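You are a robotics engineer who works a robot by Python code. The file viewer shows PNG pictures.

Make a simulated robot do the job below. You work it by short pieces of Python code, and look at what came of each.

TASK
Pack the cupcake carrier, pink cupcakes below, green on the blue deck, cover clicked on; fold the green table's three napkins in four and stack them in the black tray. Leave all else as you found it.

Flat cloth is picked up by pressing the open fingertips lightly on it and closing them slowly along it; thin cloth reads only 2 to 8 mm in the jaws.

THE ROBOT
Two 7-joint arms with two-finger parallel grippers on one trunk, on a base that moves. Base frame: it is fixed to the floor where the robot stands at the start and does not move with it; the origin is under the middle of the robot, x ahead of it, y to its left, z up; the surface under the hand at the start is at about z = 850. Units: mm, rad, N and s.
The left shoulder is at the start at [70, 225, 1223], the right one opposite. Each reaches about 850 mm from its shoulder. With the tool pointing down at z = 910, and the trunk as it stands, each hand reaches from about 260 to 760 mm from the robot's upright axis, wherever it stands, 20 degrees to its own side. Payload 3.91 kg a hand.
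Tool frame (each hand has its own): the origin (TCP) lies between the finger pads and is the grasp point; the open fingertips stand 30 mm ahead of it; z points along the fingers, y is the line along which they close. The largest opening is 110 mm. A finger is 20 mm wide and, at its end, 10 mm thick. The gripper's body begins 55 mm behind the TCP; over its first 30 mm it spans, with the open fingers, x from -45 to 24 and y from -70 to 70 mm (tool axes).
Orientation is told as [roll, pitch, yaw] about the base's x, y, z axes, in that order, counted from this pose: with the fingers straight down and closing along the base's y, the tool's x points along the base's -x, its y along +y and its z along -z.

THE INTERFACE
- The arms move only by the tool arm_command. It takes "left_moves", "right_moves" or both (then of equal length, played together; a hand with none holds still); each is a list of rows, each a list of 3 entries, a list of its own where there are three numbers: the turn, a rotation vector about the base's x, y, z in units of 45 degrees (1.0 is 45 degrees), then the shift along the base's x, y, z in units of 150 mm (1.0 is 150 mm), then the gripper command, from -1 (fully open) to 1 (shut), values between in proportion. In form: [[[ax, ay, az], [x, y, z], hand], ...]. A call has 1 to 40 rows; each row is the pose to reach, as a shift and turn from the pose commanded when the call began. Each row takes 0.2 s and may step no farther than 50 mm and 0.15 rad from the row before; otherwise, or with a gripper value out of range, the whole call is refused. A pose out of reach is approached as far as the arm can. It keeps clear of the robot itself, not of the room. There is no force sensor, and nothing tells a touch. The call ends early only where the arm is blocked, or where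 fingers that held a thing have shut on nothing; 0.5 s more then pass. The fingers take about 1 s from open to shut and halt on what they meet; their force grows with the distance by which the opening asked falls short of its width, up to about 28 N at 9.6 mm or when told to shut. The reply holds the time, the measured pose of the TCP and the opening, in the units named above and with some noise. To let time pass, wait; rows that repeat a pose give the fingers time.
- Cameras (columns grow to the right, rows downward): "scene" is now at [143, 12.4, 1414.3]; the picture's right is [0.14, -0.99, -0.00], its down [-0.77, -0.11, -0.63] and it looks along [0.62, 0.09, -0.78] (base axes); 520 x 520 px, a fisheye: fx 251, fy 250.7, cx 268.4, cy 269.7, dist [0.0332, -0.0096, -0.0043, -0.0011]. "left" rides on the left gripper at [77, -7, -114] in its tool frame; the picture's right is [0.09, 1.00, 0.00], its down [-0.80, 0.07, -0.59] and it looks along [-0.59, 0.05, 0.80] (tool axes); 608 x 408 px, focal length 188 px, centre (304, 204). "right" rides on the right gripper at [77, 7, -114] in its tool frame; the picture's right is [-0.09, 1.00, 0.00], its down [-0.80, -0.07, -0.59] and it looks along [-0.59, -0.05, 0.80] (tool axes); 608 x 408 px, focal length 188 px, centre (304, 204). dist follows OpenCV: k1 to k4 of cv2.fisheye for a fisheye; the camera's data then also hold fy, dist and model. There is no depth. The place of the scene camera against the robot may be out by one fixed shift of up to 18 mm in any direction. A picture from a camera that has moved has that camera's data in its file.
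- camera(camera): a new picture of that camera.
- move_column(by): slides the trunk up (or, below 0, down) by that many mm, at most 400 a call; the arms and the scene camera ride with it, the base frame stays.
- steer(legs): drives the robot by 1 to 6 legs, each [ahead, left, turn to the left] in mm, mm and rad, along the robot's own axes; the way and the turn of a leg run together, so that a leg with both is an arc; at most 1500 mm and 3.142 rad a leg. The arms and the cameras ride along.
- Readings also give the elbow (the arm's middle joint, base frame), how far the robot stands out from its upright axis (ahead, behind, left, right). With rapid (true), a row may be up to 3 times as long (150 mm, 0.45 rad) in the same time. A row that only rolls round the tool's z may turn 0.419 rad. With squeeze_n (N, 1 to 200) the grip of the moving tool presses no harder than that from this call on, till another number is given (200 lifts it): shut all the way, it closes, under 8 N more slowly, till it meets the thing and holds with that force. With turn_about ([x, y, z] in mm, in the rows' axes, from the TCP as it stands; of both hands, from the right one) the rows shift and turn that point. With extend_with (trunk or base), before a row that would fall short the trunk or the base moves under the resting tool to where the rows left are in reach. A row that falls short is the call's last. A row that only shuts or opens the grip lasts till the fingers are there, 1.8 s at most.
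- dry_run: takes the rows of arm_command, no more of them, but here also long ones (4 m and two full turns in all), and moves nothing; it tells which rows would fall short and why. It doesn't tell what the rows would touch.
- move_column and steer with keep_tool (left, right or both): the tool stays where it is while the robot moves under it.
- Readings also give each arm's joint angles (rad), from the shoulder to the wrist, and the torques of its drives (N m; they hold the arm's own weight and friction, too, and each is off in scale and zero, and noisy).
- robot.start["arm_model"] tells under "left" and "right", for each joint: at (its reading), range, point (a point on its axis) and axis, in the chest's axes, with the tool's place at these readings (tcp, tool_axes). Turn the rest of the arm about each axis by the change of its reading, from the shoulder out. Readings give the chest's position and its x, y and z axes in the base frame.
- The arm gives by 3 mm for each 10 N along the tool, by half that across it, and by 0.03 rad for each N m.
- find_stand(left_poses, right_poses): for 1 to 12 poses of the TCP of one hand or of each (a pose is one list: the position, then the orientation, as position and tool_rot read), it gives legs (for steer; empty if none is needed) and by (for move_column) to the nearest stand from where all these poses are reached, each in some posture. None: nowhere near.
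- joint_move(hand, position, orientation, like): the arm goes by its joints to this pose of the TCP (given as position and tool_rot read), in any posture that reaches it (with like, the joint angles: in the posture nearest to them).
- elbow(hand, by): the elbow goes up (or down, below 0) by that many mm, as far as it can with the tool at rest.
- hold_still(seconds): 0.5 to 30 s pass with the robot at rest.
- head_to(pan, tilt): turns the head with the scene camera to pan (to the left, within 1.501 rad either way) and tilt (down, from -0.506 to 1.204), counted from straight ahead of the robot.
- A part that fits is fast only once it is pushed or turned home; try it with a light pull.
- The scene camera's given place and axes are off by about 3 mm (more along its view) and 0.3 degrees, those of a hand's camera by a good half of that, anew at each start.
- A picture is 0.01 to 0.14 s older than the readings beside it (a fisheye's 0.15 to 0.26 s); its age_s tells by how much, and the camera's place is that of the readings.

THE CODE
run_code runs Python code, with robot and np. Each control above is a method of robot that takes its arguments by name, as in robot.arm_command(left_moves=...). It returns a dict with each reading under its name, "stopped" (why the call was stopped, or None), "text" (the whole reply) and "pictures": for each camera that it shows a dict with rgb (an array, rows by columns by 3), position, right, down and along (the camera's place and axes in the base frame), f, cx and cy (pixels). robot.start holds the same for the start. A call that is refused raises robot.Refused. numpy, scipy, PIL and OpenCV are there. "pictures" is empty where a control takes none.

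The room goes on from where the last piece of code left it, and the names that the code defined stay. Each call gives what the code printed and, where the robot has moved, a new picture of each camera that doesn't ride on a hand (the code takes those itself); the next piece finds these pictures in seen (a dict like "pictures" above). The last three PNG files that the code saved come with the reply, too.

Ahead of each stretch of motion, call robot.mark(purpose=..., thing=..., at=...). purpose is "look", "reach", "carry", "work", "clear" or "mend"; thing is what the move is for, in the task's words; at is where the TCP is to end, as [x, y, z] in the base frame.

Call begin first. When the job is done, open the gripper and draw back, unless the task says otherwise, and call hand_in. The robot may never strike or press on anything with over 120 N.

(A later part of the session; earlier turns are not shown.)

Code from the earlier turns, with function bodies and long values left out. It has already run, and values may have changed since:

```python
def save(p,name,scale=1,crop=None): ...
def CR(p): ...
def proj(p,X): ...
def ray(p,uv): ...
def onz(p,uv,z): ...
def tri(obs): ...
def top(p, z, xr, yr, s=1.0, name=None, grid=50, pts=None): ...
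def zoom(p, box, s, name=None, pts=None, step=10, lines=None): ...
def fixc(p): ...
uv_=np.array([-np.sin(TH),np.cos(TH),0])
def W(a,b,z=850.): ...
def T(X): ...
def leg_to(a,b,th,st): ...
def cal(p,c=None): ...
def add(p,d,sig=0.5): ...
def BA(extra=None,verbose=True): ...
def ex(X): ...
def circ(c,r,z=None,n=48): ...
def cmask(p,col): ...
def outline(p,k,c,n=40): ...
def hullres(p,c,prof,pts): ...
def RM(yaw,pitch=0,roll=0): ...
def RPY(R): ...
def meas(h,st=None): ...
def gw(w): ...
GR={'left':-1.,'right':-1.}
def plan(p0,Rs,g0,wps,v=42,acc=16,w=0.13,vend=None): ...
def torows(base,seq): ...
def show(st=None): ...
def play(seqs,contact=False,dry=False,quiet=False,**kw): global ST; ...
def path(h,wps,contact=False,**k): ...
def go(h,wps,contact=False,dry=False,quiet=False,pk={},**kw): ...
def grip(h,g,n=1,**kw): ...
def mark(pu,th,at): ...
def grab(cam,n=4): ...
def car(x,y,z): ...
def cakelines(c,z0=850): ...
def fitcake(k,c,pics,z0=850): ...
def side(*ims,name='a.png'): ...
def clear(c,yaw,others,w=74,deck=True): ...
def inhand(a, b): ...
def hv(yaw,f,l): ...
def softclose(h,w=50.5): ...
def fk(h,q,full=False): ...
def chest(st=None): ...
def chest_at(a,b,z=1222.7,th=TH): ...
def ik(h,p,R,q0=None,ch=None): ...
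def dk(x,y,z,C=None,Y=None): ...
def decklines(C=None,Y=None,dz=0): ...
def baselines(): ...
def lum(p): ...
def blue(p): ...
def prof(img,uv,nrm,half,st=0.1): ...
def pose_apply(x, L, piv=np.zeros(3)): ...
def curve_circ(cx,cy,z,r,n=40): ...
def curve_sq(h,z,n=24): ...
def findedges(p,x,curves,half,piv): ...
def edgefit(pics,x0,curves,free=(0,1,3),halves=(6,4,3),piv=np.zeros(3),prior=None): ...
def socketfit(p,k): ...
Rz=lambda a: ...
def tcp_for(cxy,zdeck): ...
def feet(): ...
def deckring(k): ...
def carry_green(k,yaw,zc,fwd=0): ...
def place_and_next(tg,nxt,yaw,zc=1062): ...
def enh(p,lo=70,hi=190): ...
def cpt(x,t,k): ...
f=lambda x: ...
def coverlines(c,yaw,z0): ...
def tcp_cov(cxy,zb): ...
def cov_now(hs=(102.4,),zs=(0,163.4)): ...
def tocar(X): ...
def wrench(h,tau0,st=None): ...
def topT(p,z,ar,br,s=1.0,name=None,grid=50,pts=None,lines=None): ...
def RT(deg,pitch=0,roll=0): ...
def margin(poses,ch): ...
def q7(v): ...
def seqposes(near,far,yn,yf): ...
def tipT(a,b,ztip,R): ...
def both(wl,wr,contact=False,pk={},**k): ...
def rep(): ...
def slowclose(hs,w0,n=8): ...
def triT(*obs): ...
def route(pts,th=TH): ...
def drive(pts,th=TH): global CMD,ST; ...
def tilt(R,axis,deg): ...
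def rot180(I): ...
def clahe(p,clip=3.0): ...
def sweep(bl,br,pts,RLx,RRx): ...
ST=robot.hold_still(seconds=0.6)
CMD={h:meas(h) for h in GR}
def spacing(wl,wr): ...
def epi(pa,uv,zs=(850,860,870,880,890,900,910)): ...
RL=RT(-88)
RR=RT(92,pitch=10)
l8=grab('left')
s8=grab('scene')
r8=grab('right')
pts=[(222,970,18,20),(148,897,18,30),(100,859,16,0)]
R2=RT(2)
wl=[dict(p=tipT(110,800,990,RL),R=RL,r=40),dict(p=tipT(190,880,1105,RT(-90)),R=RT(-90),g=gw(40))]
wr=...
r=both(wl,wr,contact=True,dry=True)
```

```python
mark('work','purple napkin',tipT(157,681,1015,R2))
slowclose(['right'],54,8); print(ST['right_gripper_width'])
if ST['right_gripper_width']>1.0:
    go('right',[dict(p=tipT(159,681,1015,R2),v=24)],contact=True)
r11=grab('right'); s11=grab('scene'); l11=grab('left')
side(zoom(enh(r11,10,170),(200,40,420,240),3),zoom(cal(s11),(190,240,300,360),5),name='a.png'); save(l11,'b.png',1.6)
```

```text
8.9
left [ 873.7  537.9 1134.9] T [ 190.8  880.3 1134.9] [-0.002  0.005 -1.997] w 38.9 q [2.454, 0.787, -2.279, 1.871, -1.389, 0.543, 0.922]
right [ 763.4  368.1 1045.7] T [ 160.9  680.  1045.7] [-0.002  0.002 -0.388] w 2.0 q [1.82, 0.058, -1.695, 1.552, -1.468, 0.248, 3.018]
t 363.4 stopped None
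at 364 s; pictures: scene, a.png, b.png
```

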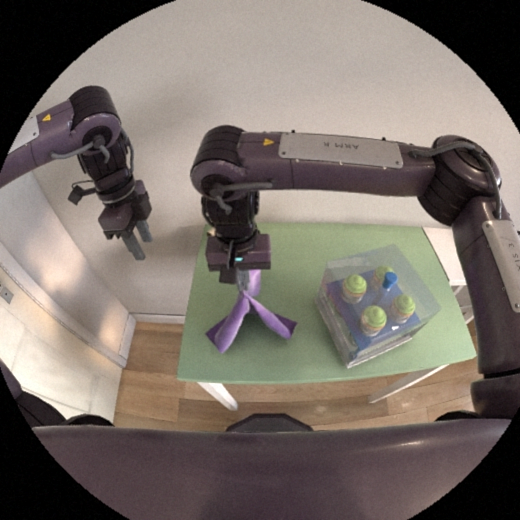

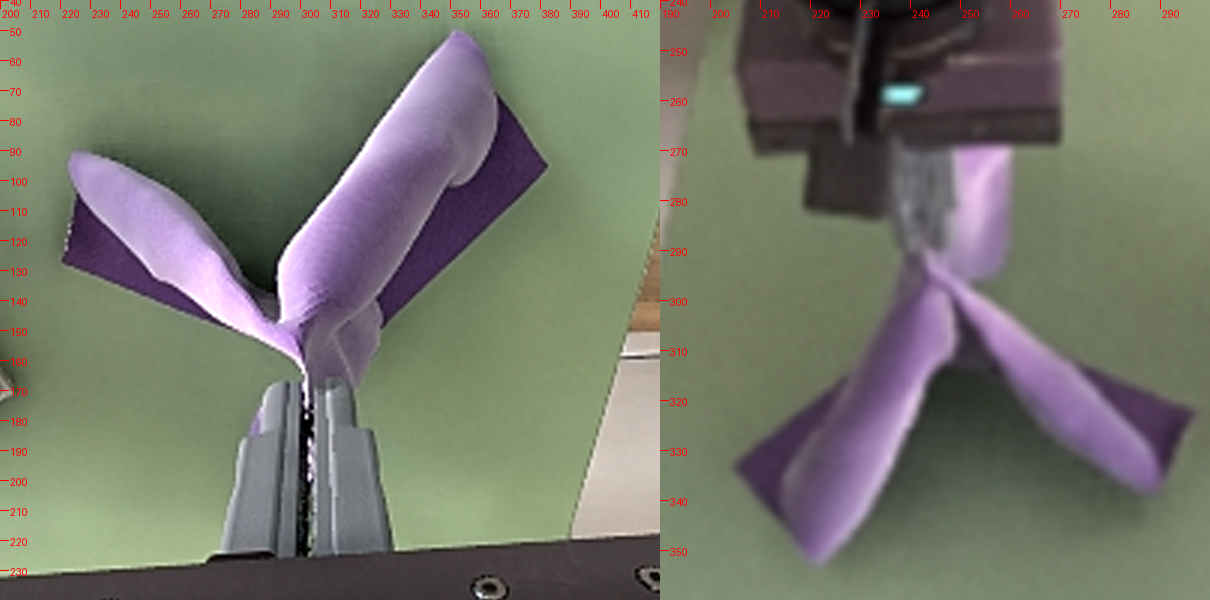

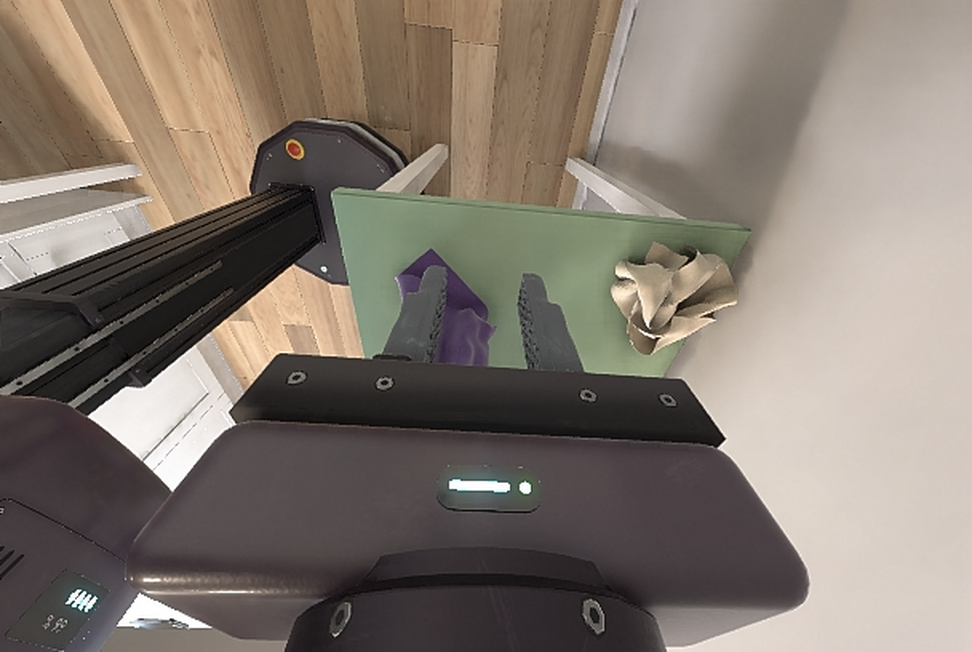

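```python
s11=grab('scene',8); r11=grab('right',6); l11=grab('left',6)
for n,a_,b_ in [('spineR',(224,92),(289,338)),('spineL',(352,50),(222,352)),('cornR',(221,126),(297,322)),('cornL',(382,95),(205,333))]:
    print(n,triT((r11,a_),(s11,b_)))
zoom(enh(l11,10,150),(230,140,330,235),9,'a.png'); zoom(enh(r11,10,200),(200,35,400,200),5,'b.png'); zoom(enh(s11,10,200),(195,255,305,360),9,'c.png')
```

```text
spineR (array([109., 576., 869.]), [0.7, 0.4])
spineL (array([ 73., 743., 861.]), [0.6, 0.3])
cornR (array([155., 554., 862.]), [0.8, 0.5])
cornL (array([124., 791., 860.]), [0.2, 0.1])
at 364 s; pictures: a.png, b.png, c.png
```

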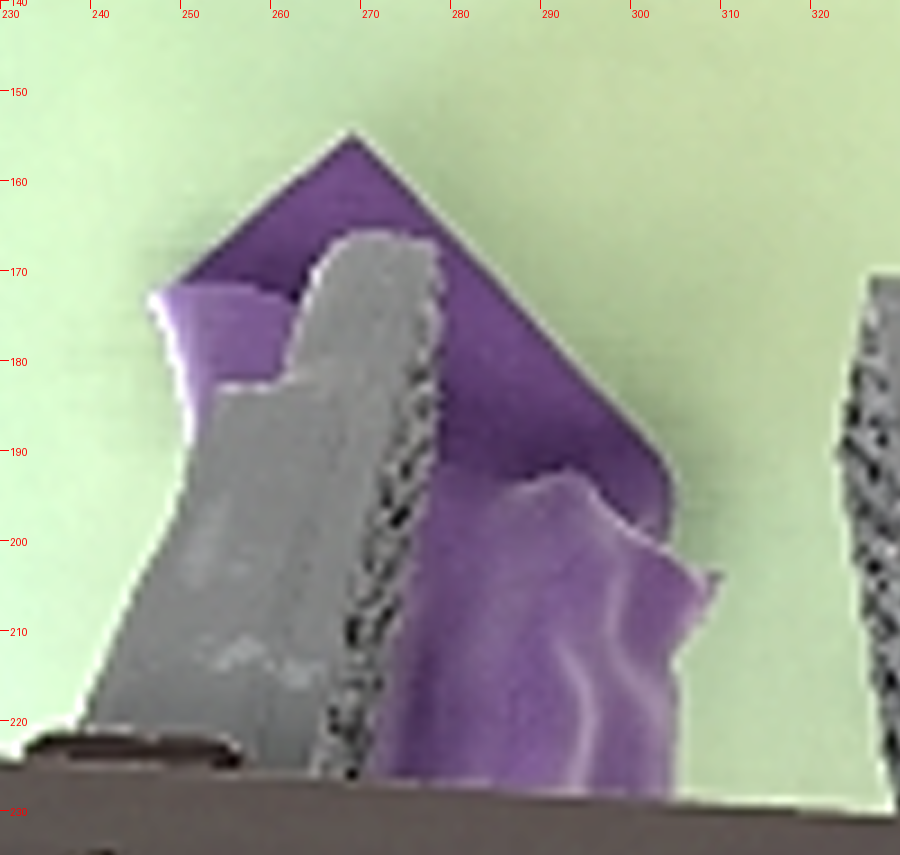

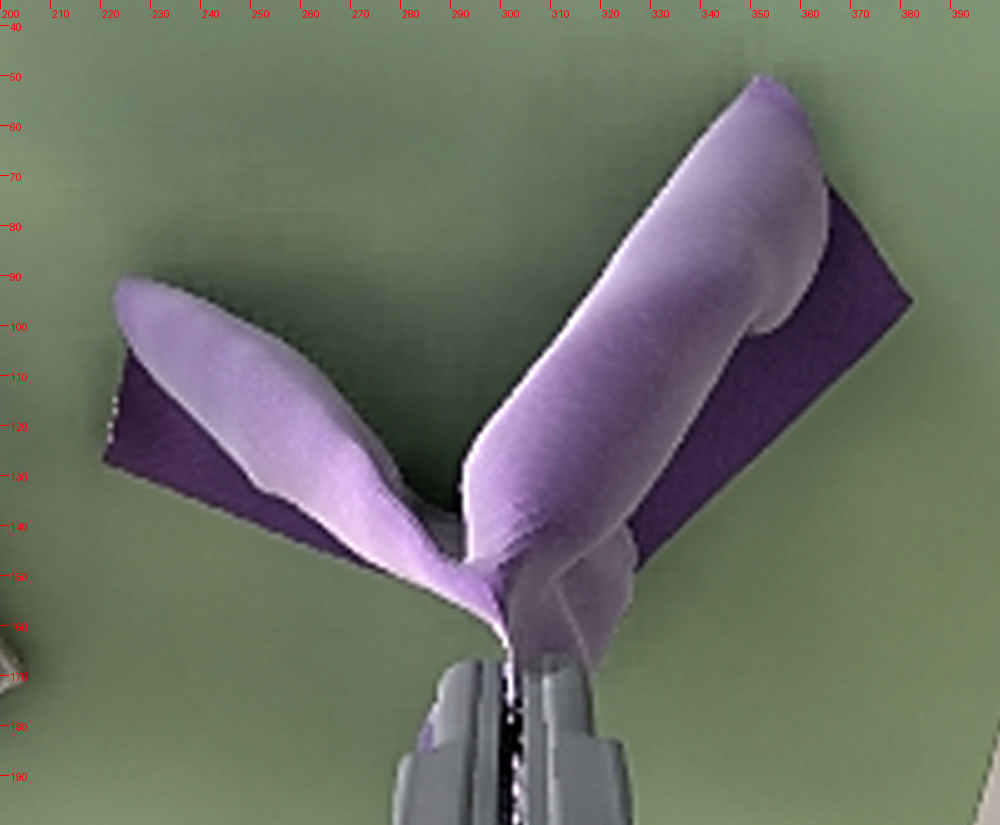

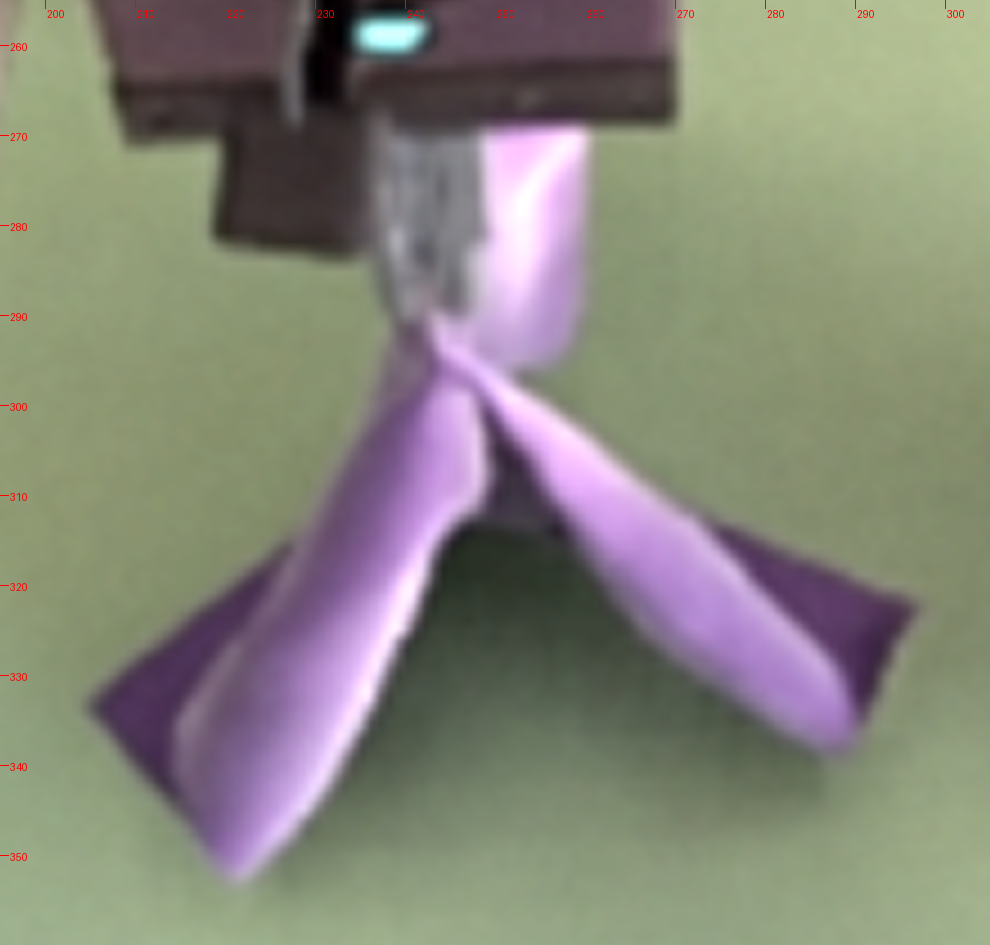

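```python
mark('mend','purple napkin',tipT(62,681,878,R2))
R2b=RT(8)
wp=[dict(p=tipT(95,681,945,R2b),R=R2b,v=22,r=30),dict(p=tipT(62,681,878,R2b),R=R2b,v=18)]
r=go('right',wp,contact=True,dry=True)
if 'every row' in r['text']:
    go('right',wp,contact=True,quiet=True)
    go('right',[dict(g=gw(40))],contact=True,quiet=True)
    RLc=RT(-47); RRc=RT(68,pitch=10)
    mark('mend','purple napkin',tipT(149,577,945,RRc))
    wr=[dict(p=tipT(66,675,950,R2b),R=R2b,v=26,r=30),dict(p=tipT(149,577,945,RRc),R=RRc,g=gw(44))]
    wl=[dict(p=tipT(170,860,1060,RT(-80)),R=RT(-80),v=14,r=30),dict(p=tipT(127,790,945,RLc),R=RLc,g=gw(44),v=24)]
    r=both(wl,wr,contact=True,dry=True)
    if 'every row' in r['text']:
        both(wl,wr,contact=True)
    l12=grab('left'); s12=grab('scene'); r12=grab('right')
    topT(s12,853,(-40,360),(460,880),2,'a.png'); side(topT(enh(l12,10,170),855,(-20,300),(640,880),2.3),topT(enh(r12,10,170),855,(-20,300),(480,720),2.3),name='b.png')
```

```text
11 rows; right hand would fall short: row 2, 3, 4, 5, 6, 7, 8, 9, 10, 11 (row 2: joint 5, 7 at its end (1 is at the shoulder); short by 19.0 mm and 0.017 rad; another posture of the arm reaches the last pose; with extend_with the robot looks for a place from which the rows are in reach)
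at 364 s; pictures: scene
```

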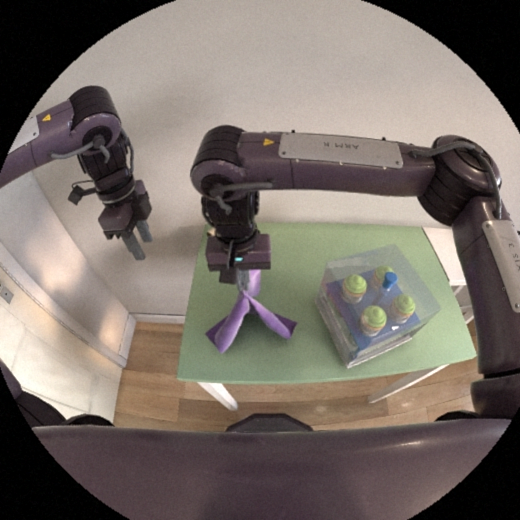

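```python
R2b=RT(30); R2a=RT(22)
wp=[dict(p=tipT(100,681,945,R2a),R=R2a,v=22,r=30),dict(p=tipT(66,681,878,R2b),R=R2b,v=18)]
r=go('right',wp,contact=True,dry=True)
if 'every row' in r['text']:
    mark('mend','purple napkin',wp[-1]['p'])
    go('right',wp,contact=True,quiet=True)
    go('right',[dict(g=gw(40))],contact=True,quiet=True)
    RLc=RT(-47); RRc=RT(68,pitch=10)
    mark('mend','purple napkin',tipT(149,577,945,RRc))
    wr=[dict(p=tipT(70,675,950,R2b),R=R2b,v=26,r=30),dict(p=tipT(149,577,945,RRc),R=RRc,g=gw(44))]
    wl=[dict(p=tipT(170,860,1060,RT(-80)),R=RT(-80),v=14,r=30),dict(p=tipT(127,790,945,RLc),R=RLc,g=gw(44),v=24)]
    r=both(wl,wr,contact=True,dry=True)
    if 'every row' in r['text']:
        both(wl,wr,contact=True)
    l12=grab('left'); s12=grab('scene'); r12=grab('right')
    topT(s12,853,(-40,360),(460,880),2,'a.png'); side(topT(enh(l12,10,170),855,(-20,300),(640,880),2.3),topT(enh(r12,10,170),855,(-20,300),(480,720),2.3),name='b.png')
```

```text
13 rows; every row is in reach
17 rows; every row is in reach
left [779.2 481.9 974.7] T [128.1 790.1 974.7] [-0.002  0.009 -1.251] w 44.9 q [2.037, 0.689, -2.206, 2.11, -1.122, 0.147, 2.091]
right [714.  280.9 975.9] T [152.1 580.2 975.9] [0.    0.174 0.757] w 42.9 q [1.976, 0.119, -2.124, 1.738, -1.183, 0.375, 1.918]
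t 372.1 stopped None
at 372 s; pictures: scene, a.png, b.png
```

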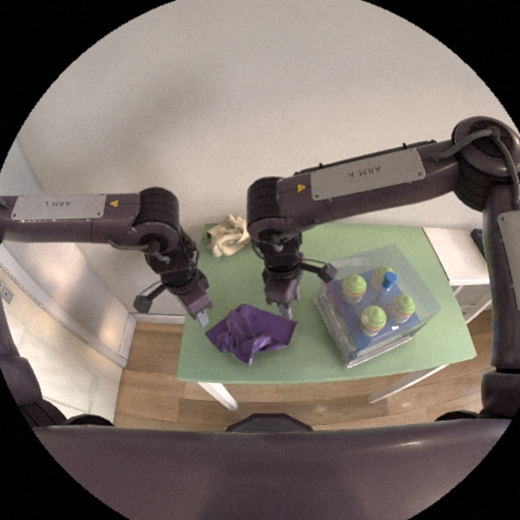

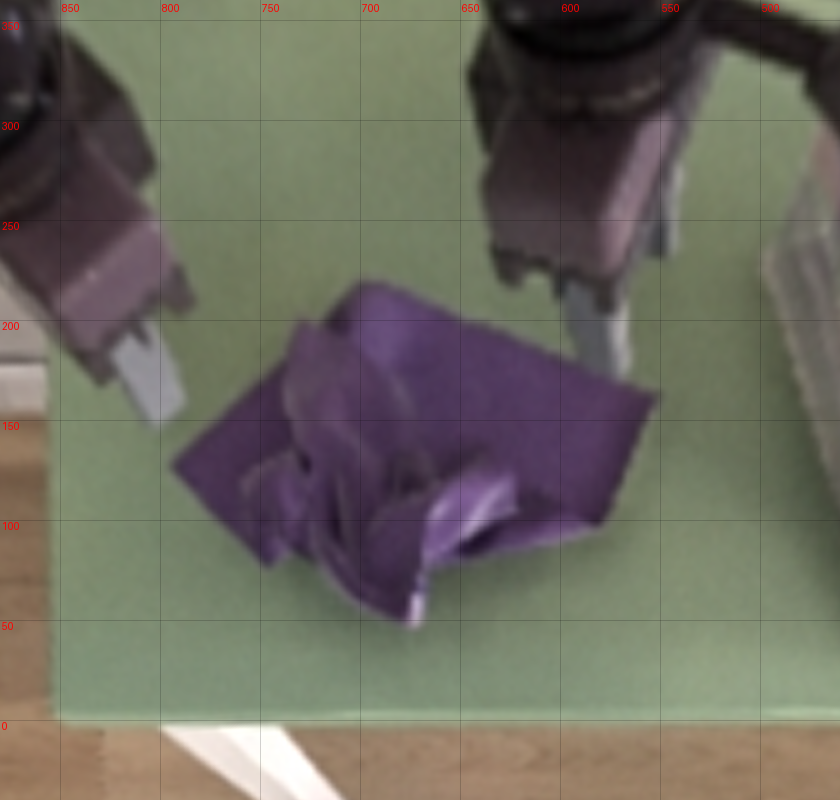

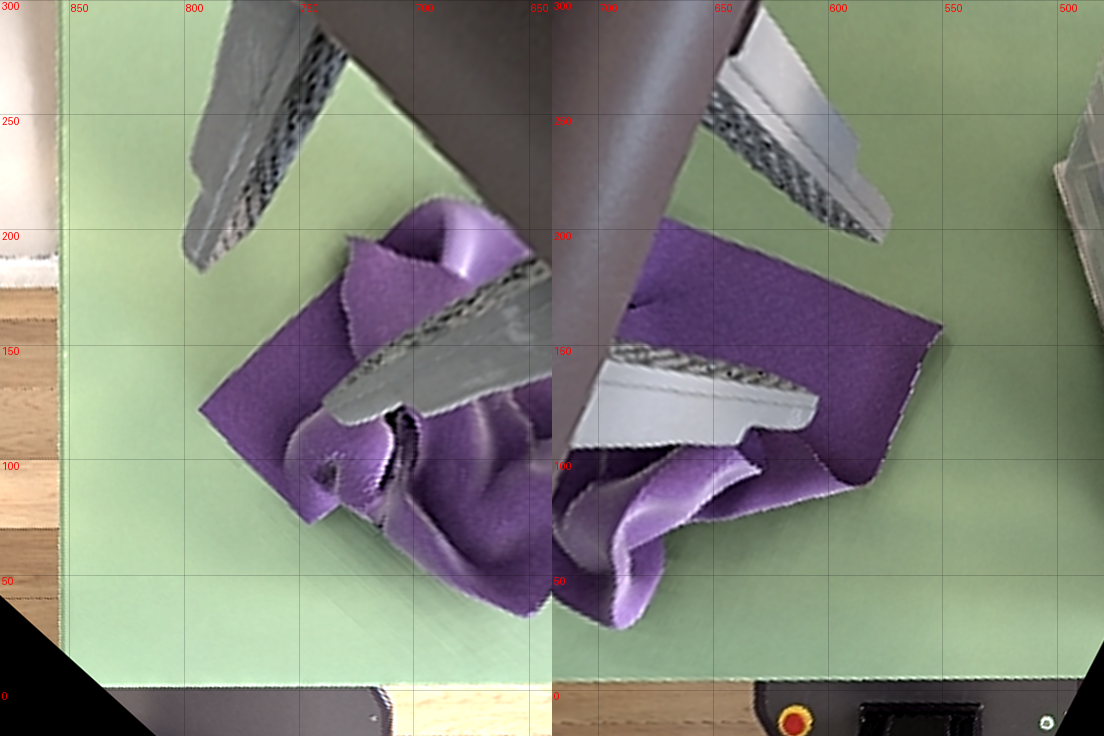

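```python
cL=np.array([121,793.]); hL=np.array([0.683,-0.73]); iL=np.array([-0.73,-0.683])
cR=np.array([158,551.]); hR=np.array([0.362,0.932]); iR=np.array([-0.932,0.362])
qL=cL+14*hL+10*iL; qR=cR+16*hR+11*iR; print(qL,qR)
RLc=RT(-47); RRc=RT(69,pitch=4)
mark('mend','purple napkin',tipT(*qR,849.5,RRc))
both([dict(p=tipT(*qL,875,RLc),R=RLc,g=gw(33),r=10),dict(p=tipT(*qL,849,RLc),v=8)],[dict(p=tipT(*qR,875,RRc),R=RRc,g=gw(36),r=10),dict(p=tipT(*qR,849.5,RRc),v=8)],contact=True,quiet=True)
rep()
l13=grab('left'); r13=grab('right')
play({h:[(CMD[h][0],CMD[h][1],gw(w)) for w in (28,21,14,7,0,0)] for h in GR},contact=True,quiet=True,squeeze_n=200)
print(ST['left_gripper_width'],ST['right_gripper_width'])
both([dict(p=tipT(qL[0]+6,qL[1]+4,890,RLc),v=16)],[dict(p=tipT(qR[0]+2,qR[1],890,RRc),v=16)],contact=True)
l14=grab('left'); r14=grab('right'); s14=grab('scene')
side(zoom(enh(l13,10,170),(240,120,380,240),4),zoom(enh(r13,10,170),(230,120,370,240),4),name='a.png')
side(zoom(enh(l14,10,170),(200,100,400,240),2.8),zoom(enh(r14,10,170),(210,100,410,240),2.8),name='b.png'); zoom(s14,(180,260,320,380),7,'c.png')
```

```text
[123.262 775.95 ] [153.54  569.894]
left tip [123.1 775.5 851.1] cmd [123.3 775.9 849. ] w 32.7 F [-0.2  1.  -3.3] [ 0.     0.005 -1.246]
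right tip [154.6 568.  851.9] cmd [153.5 569.9 849.5] w 37.0 F [ -1.7   5.2 -11.2] [0.002 0.075 0.775]
2.0 2.0
left [776.3 472.5 919.4] T [129.3 780.4 919.4] [-0.002  0.005 -1.251] w 2.0 q [1.798, 0.679, -2.117, 2.023, -1.136, -0.01, 2.044]
right [714.9 269.7 920.3] T [157.5 570.4 920.3] [0.    0.07  0.779] w 2.0 q [1.869, 0.197, -2.187, 1.759, -1.042, 0.206, 1.873]
t 378.7 stopped None
at 379 s; pictures: scene, a.png, b.png, c.png
```

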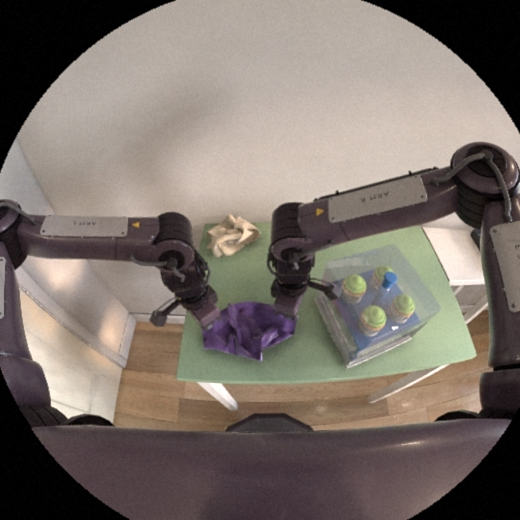

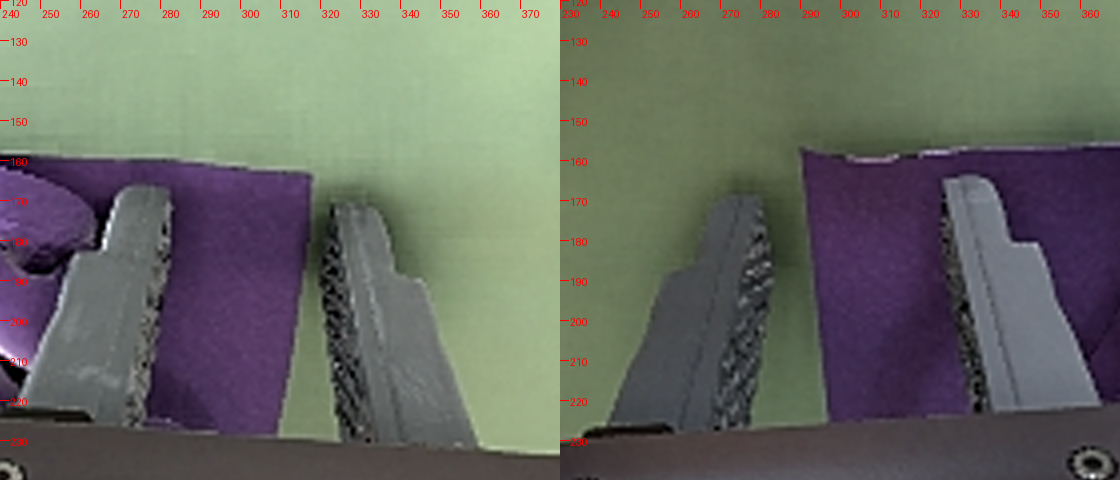

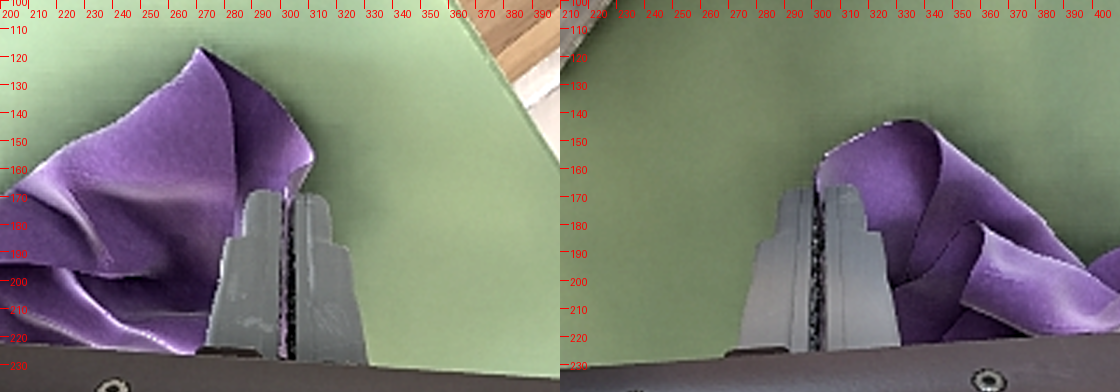

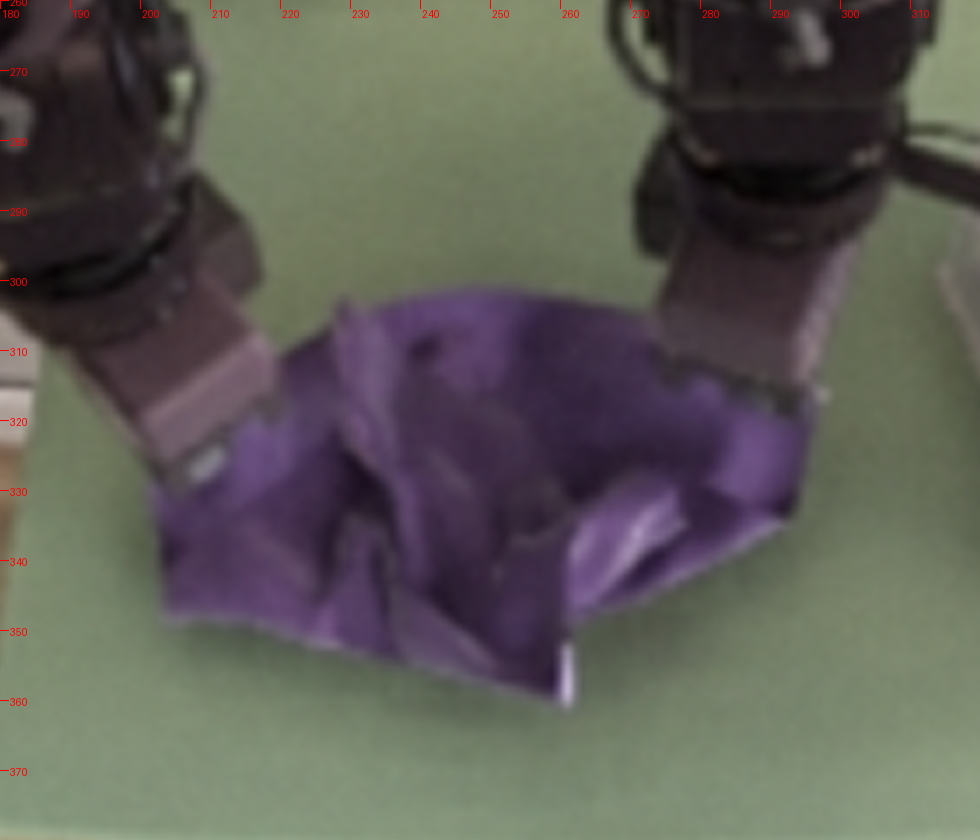

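```python
RL=RT(-90); RR=RT(90)
wl=[dict(p=tipT(135,792,980,RT(-75)),R=RT(-75),v=26,r=40),dict(p=tipT(105,808,1140,RL),R=RL,v=26)]
wr=[dict(p=tipT(145,562,980,RT(82,pitch=4)),R=RT(82,pitch=4),v=26,r=40),dict(p=tipT(105,555,1140,RR),R=RR,v=26)]
print(spacing(wl,wr))
r=both(wl,wr,contact=True,dry=True)
if 'every row' in r['text']:
    mark('mend','purple napkin',wr[-1]['p'])
    both(wl,wr,contact=True)
    l15=grab('left'); r15=grab('right'); s15=grab('scene')
    side(zoom(enh(l15,10,170),(200,60,400,240),2.8),zoom(enh(r15,10,170),(210,60,410,240),2.8),name='b.png'); zoom(s15,(120,200,360,390),4,'a.png')
```

```text
[212. 214. 218. 221. 225. 229. 233. 238. 242. 245. 249. 252. 253. 252. 252. 253. 253.]
17 rows; every row is in reach
left [ 766.3  508.  1169.5] T [ 105.5  808.6 1169.5] [ 0.002  0.007 -1.993] w 2.0 q [2.644, 0.75, -2.183, 2.187, -1.319, 0.7, 1.297]
right [ 661.1  275.5 1170.2] T [ 106.2  553.4 1170.2] [0.004 0.005 1.141] w 2.0 q [2.484, 0.44, -1.967, 2.054, -1.21, 0.733, 1.578]
t 382.6 stopped None
at 384 s; pictures: scene, b.png, a.png
```

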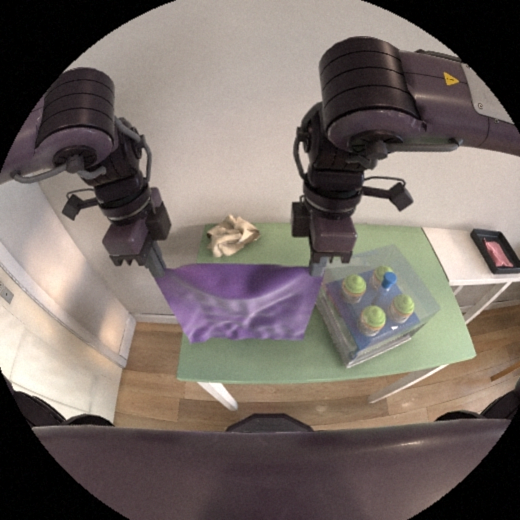

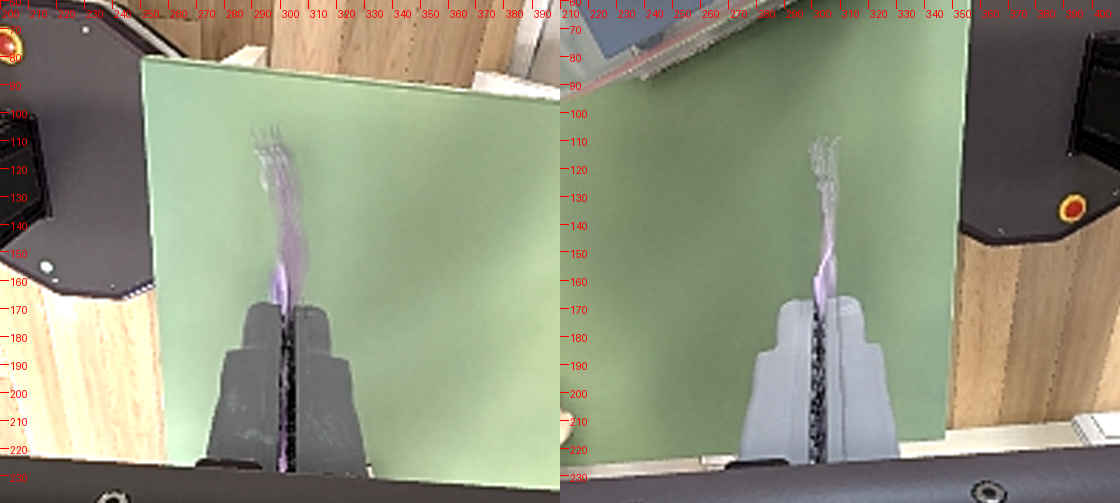

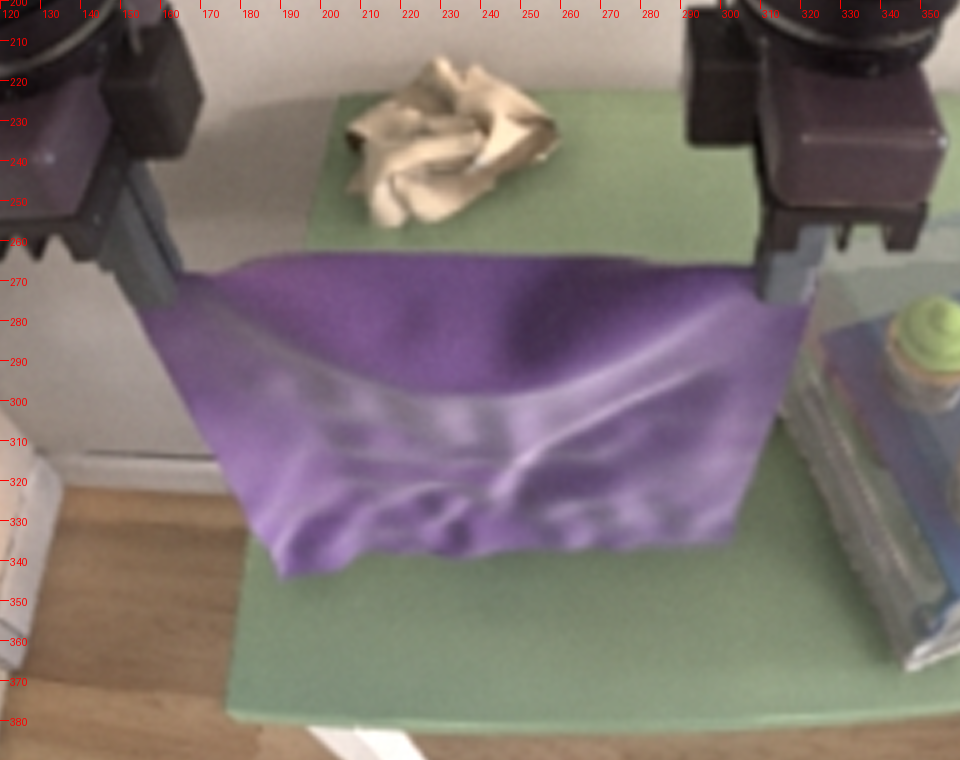

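```python
pts=[(352,1136,34,12),(335,1105,18,20),(185,978,20,0)]
wl,wr=sweep(815,562,pts,RL,RR)
print(spacing(wl,wr))
r=both(wl,wr,contact=True,dry=True)
if 'every row' in r['text']:
    mark('work','purple napkin',wr[-1]['p'])
    both(wl,wr,contact=True)
    l16=grab('left'); r16=grab('right'); s16=grab('scene')
    side(topT(enh(l16,10,170),852,(120,420),(660,880),2.5),topT(enh(r16,10,170),852,(120,420),(480,700),2.5),name='b.png'); zoom(s16,(160,220,340,360),5,'a.png')
```

```text
[253. 253. 253. 253. 253. 253. 253. 253. 253. 253. 253. 253. 253. 253. 253. 253. 253. 253. 253. 253. 253. 253.]
22 rows; every row is in reach
left [ 841.3  480.7 1007. ] T [ 185.1  814.8 1007. ] [ 0.002  0.007 -1.993] w 2.0 q [2.11, 0.682, -2.231, 1.932, -1.155, 0.274, 1.182]
right [ 736.6  248.8 1008.3] T [ 186.   560.4 1008.3] [-0.002 -0.002  1.143] w 2.0 q [2.091, 0.291, -2.176, 1.81, -1.026, 0.379, 1.466]
t 390.3 stopped None
at 390 s; pictures: scene, b.png, a.png
```

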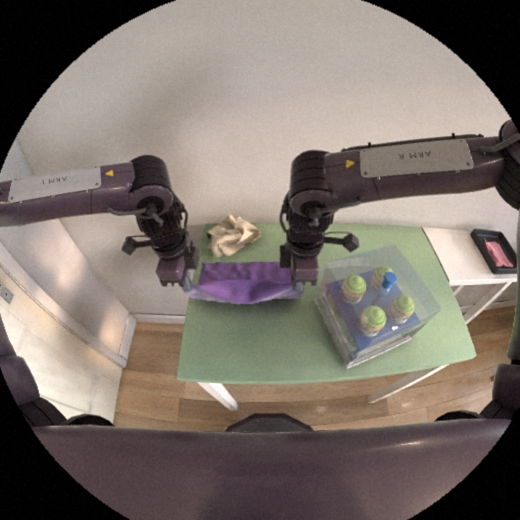

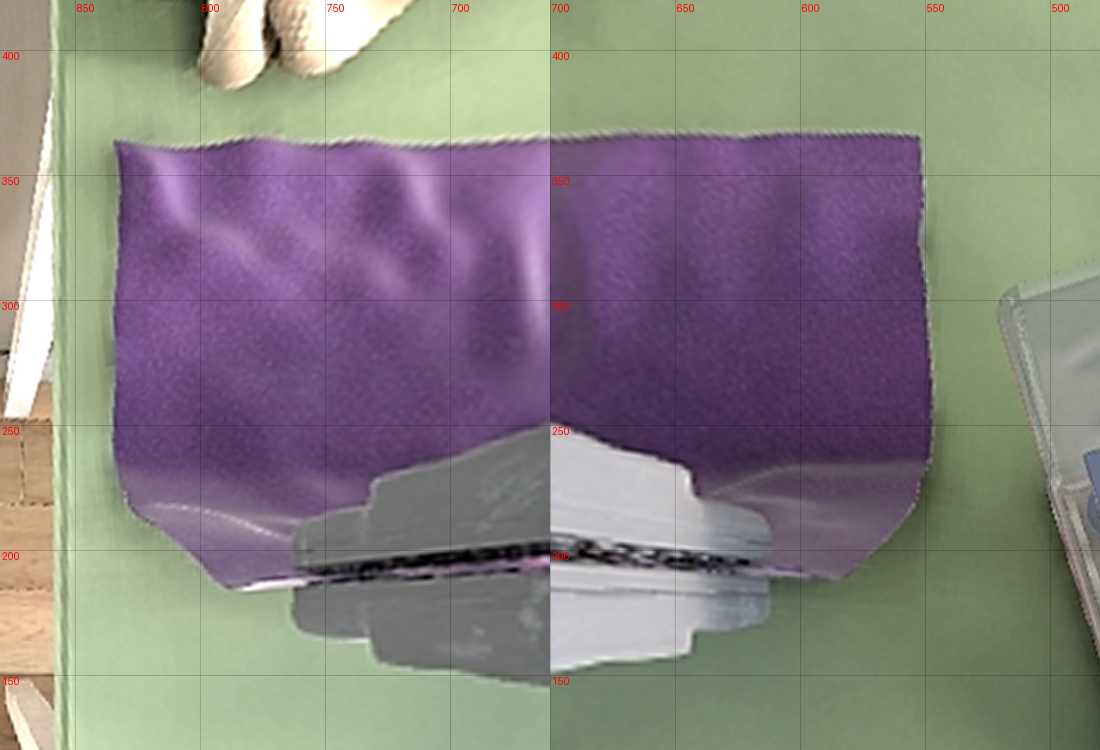

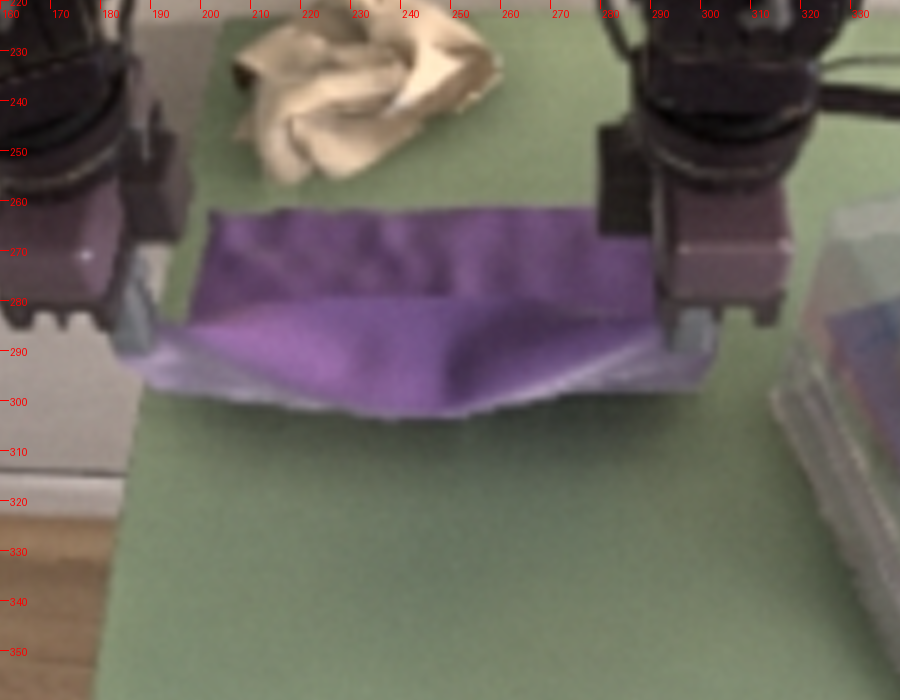

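```python
pts=[(262,962,22,40),(320,905,20,30),(339,862,14,0)]
wl=[dict(p=tipT(a-1,817,z,RL),v=v,r=r) for a,z,v,r in pts]; wr=[dict(p=tipT(a+1,564,z,RR),v=v,r=r) for a,z,v,r in pts]
mark('work','purple napkin',wr[-1]['p'])
both(wl,wr,contact=True,quiet=True)
mark('clear','purple napkin',tipT(345,564,930,RR))
both([dict(g=gw(30))],[dict(g=gw(30))],contact=True,quiet=True)
both([dict(p=tipT(342,817,925,RL),v=22)],[dict(p=tipT(344,564,925,RR),v=22)],contact=True)
l17=grab('left'); r17=grab('right'); s17=grab('scene')
side(topT(enh(l17,10,170),854,(160,420),(660,880),2.5),topT(enh(r17,10,170),854,(160,420),(480,700),2.5),name='b.png'); zoom(s17,(180,220,320,340),7,'a.png')
```

```text
left [986.  417.5 955. ] T [342.9 817.3 955. ] [ 0.     0.005 -1.995] w 30.0 q [1.759, 0.347, -2.14, 1.068, -1.203, 0.384, 0.754]
right [882.1 184.3 956.1] T [345.1 562.  956.1] [0.    0.    1.143] w 30.0 q [1.737, -0.01, -2.194, 0.867, -1.171, 0.518, 0.929]
t 397.0 stopped None
at 397 s; pictures: scene, b.png, a.png
```

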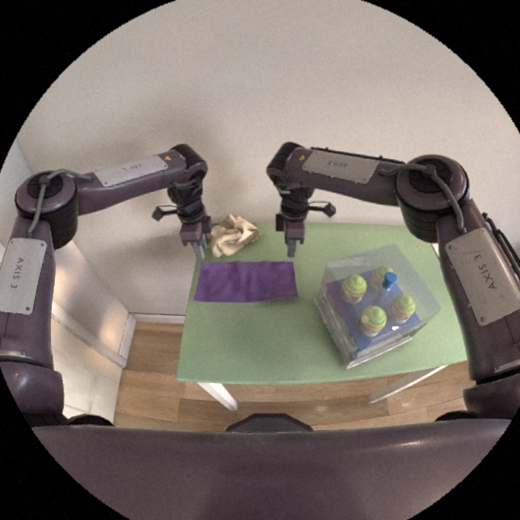

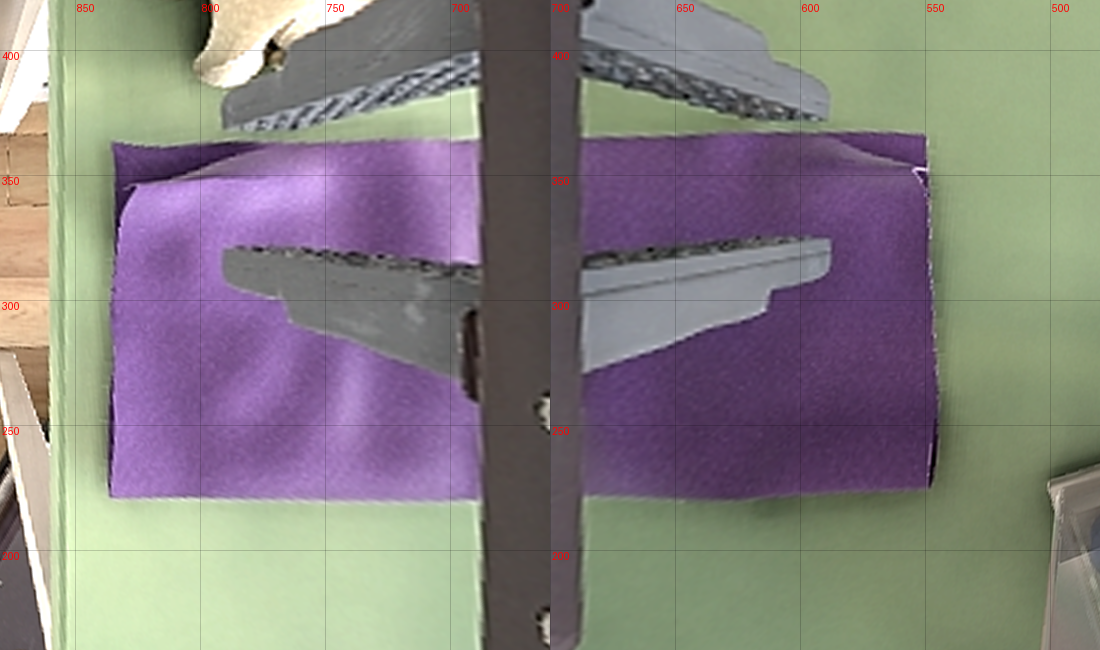

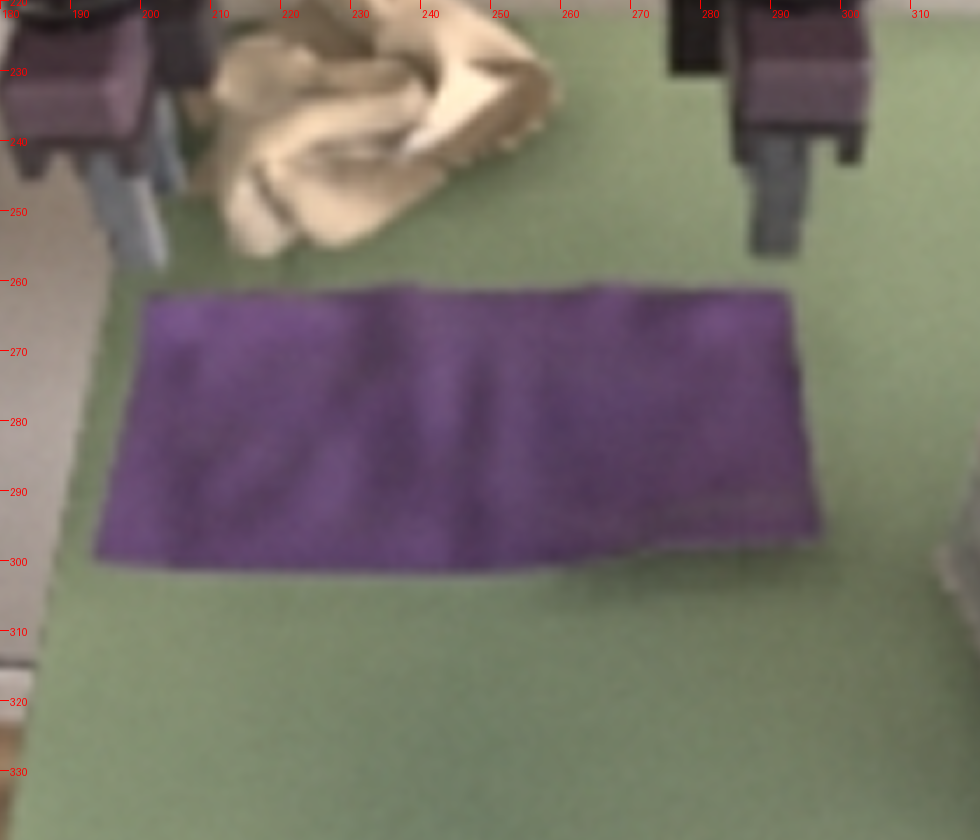

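```python
RE=RT(0,roll=-1.5)
print(ik('left',tipT(292,820,850,RE),RE),ik('left',tipT(292,580,865,RE),RE),ik('left',tipT(292,690,950,RE),RE),ik('right',tipT(292,692,850,RT(0)),RT(0)))
RW=RT(60)
wl=[dict(p=tipT(294,820.5,890,RE),R=RE,g=gw(36),r=15),dict(p=tipT(292,820.5,848.8,RE),v=9)]
wr=[dict(p=tipT(345,555,1050,RR),R=RR,r=40),dict(p=tipT(290,380,1095,RW),R=RW,g=gw(44))]
r=both(wl,wr,contact=True,dry=True)
if 'every row' in r['text']:
    mark('reach','purple napkin',wl[-1]['p'])
    both(wl,wr,contact=True); rep()
    l18=grab('left'); zoom(enh(l18,10,170),(220,60,400,240),5,'a.png')
```

```text
(array([ 1.52,  0.52, -1.91,  1.22, -1.2 ,  0.1 ,  2.31]), 0.0, 0.27, 5) (array([ 1.52, -0.17, -1.97,  0.75, -1.24,  0.26,  2.55]), 0.1, 0.23, 5) (array([ 1.86,  0.19, -2.13,  1.27, -1.13,  0.42,  2.68]), 0.0, 0.32, 7) (array([ 1.1 , -0.31, -0.59,  0.38, -1.3 , -1.16,  1.81]), 0.0, 0.1, 2)
20 rows; every row is in reach
left [941.2 441.5 880.8] T [292.2 820.6 880.8] [-0.026  0.009 -0.428] w 36.0 q [1.515, 0.525, -1.885, 1.229, -1.215, 0.089, 2.299]
right [ 757.2   39.4 1126.2] T [ 291.5  378.4 1126.2] [-0.004  0.002  0.618] w 42.9 q [2.244, 0.506, -2.292, 1.391, -1.335, 0.621, 1.267]
t 401.8 stopped None
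left tip [292.  819.8 850.8] cmd [292.  820.5 848.8] w 36.0 F [0.2 3.2 5.8] [-0.026  0.009 -0.428]
right tip [ 291.6  378.3 1096.2] cmd [ 290.  380. 1095.] w 42.9 F [ 8.6  1.8 -8.2] [-0.004  0.002  0.618]
at 402 s; pictures: scene, a.png
```

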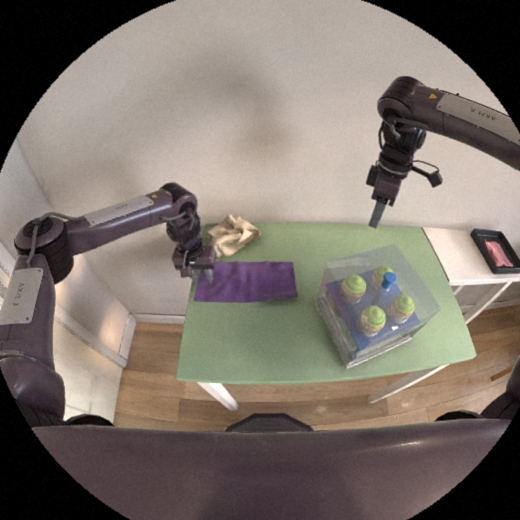

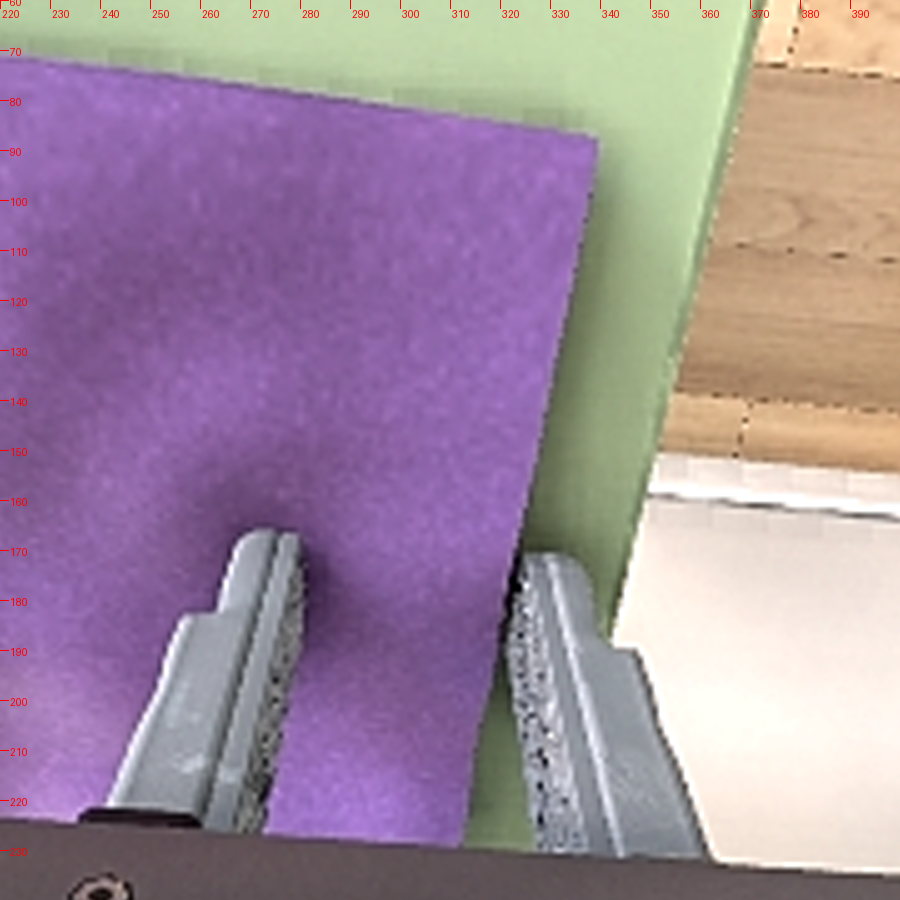

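```python
def sweepclose(h,w0,d,n=10,frac=1.0):
    p,R=CMD[h]; ws=list(np.linspace(w0,0,n+1)[1:])+[0,0,0]; sh=[0]+list(np.linspace(0,(w0-2)/2*frac,n+1)[1:])+[(w0-2)/2*frac]*2
    return play({h:[(p+d*s,R,gw(w)) for s,w in zip(sh,ws)]},contact=True,quiet=True,squeeze_n=200)
mark('work','purple napkin',tipT(292,580,865,RE))
sweepclose('left',36,-uv_); print(ST['left_gripper_width'])
l19=grab('left')
RE0=RT(0)
go('left',[dict(p=tipT(292,796,885,RE0),R=RE0,v=14)],contact=True)
l20=grab('left'); s20=grab('scene')
side(zoom(enh(l19,10,170),(240,60,380,240),3.8),zoom(enh(l20,10,170),(240,60,380,240),3.8),name='a.png'); zoom(s20,(170,230,290,330),8,'b.png')
```

```text
11.2
left [931.4 419.2 914.3] T [292.6 796.2 914.3] [-0.003  0.009 -0.426] w 3.3 q [1.606, 0.475, -1.922, 1.272, -1.258, 0.131, 2.389]
right [ 757.5   39.2 1125.3] T [ 291.9  378.3 1125.3] [-0.004  0.002  0.618] w 42.9 q [2.243, 0.508, -2.288, 1.391, -1.337, 0.618, 1.265]
t 407.0 stopped None
at 407 s; pictures: scene, a.png, b.png
```

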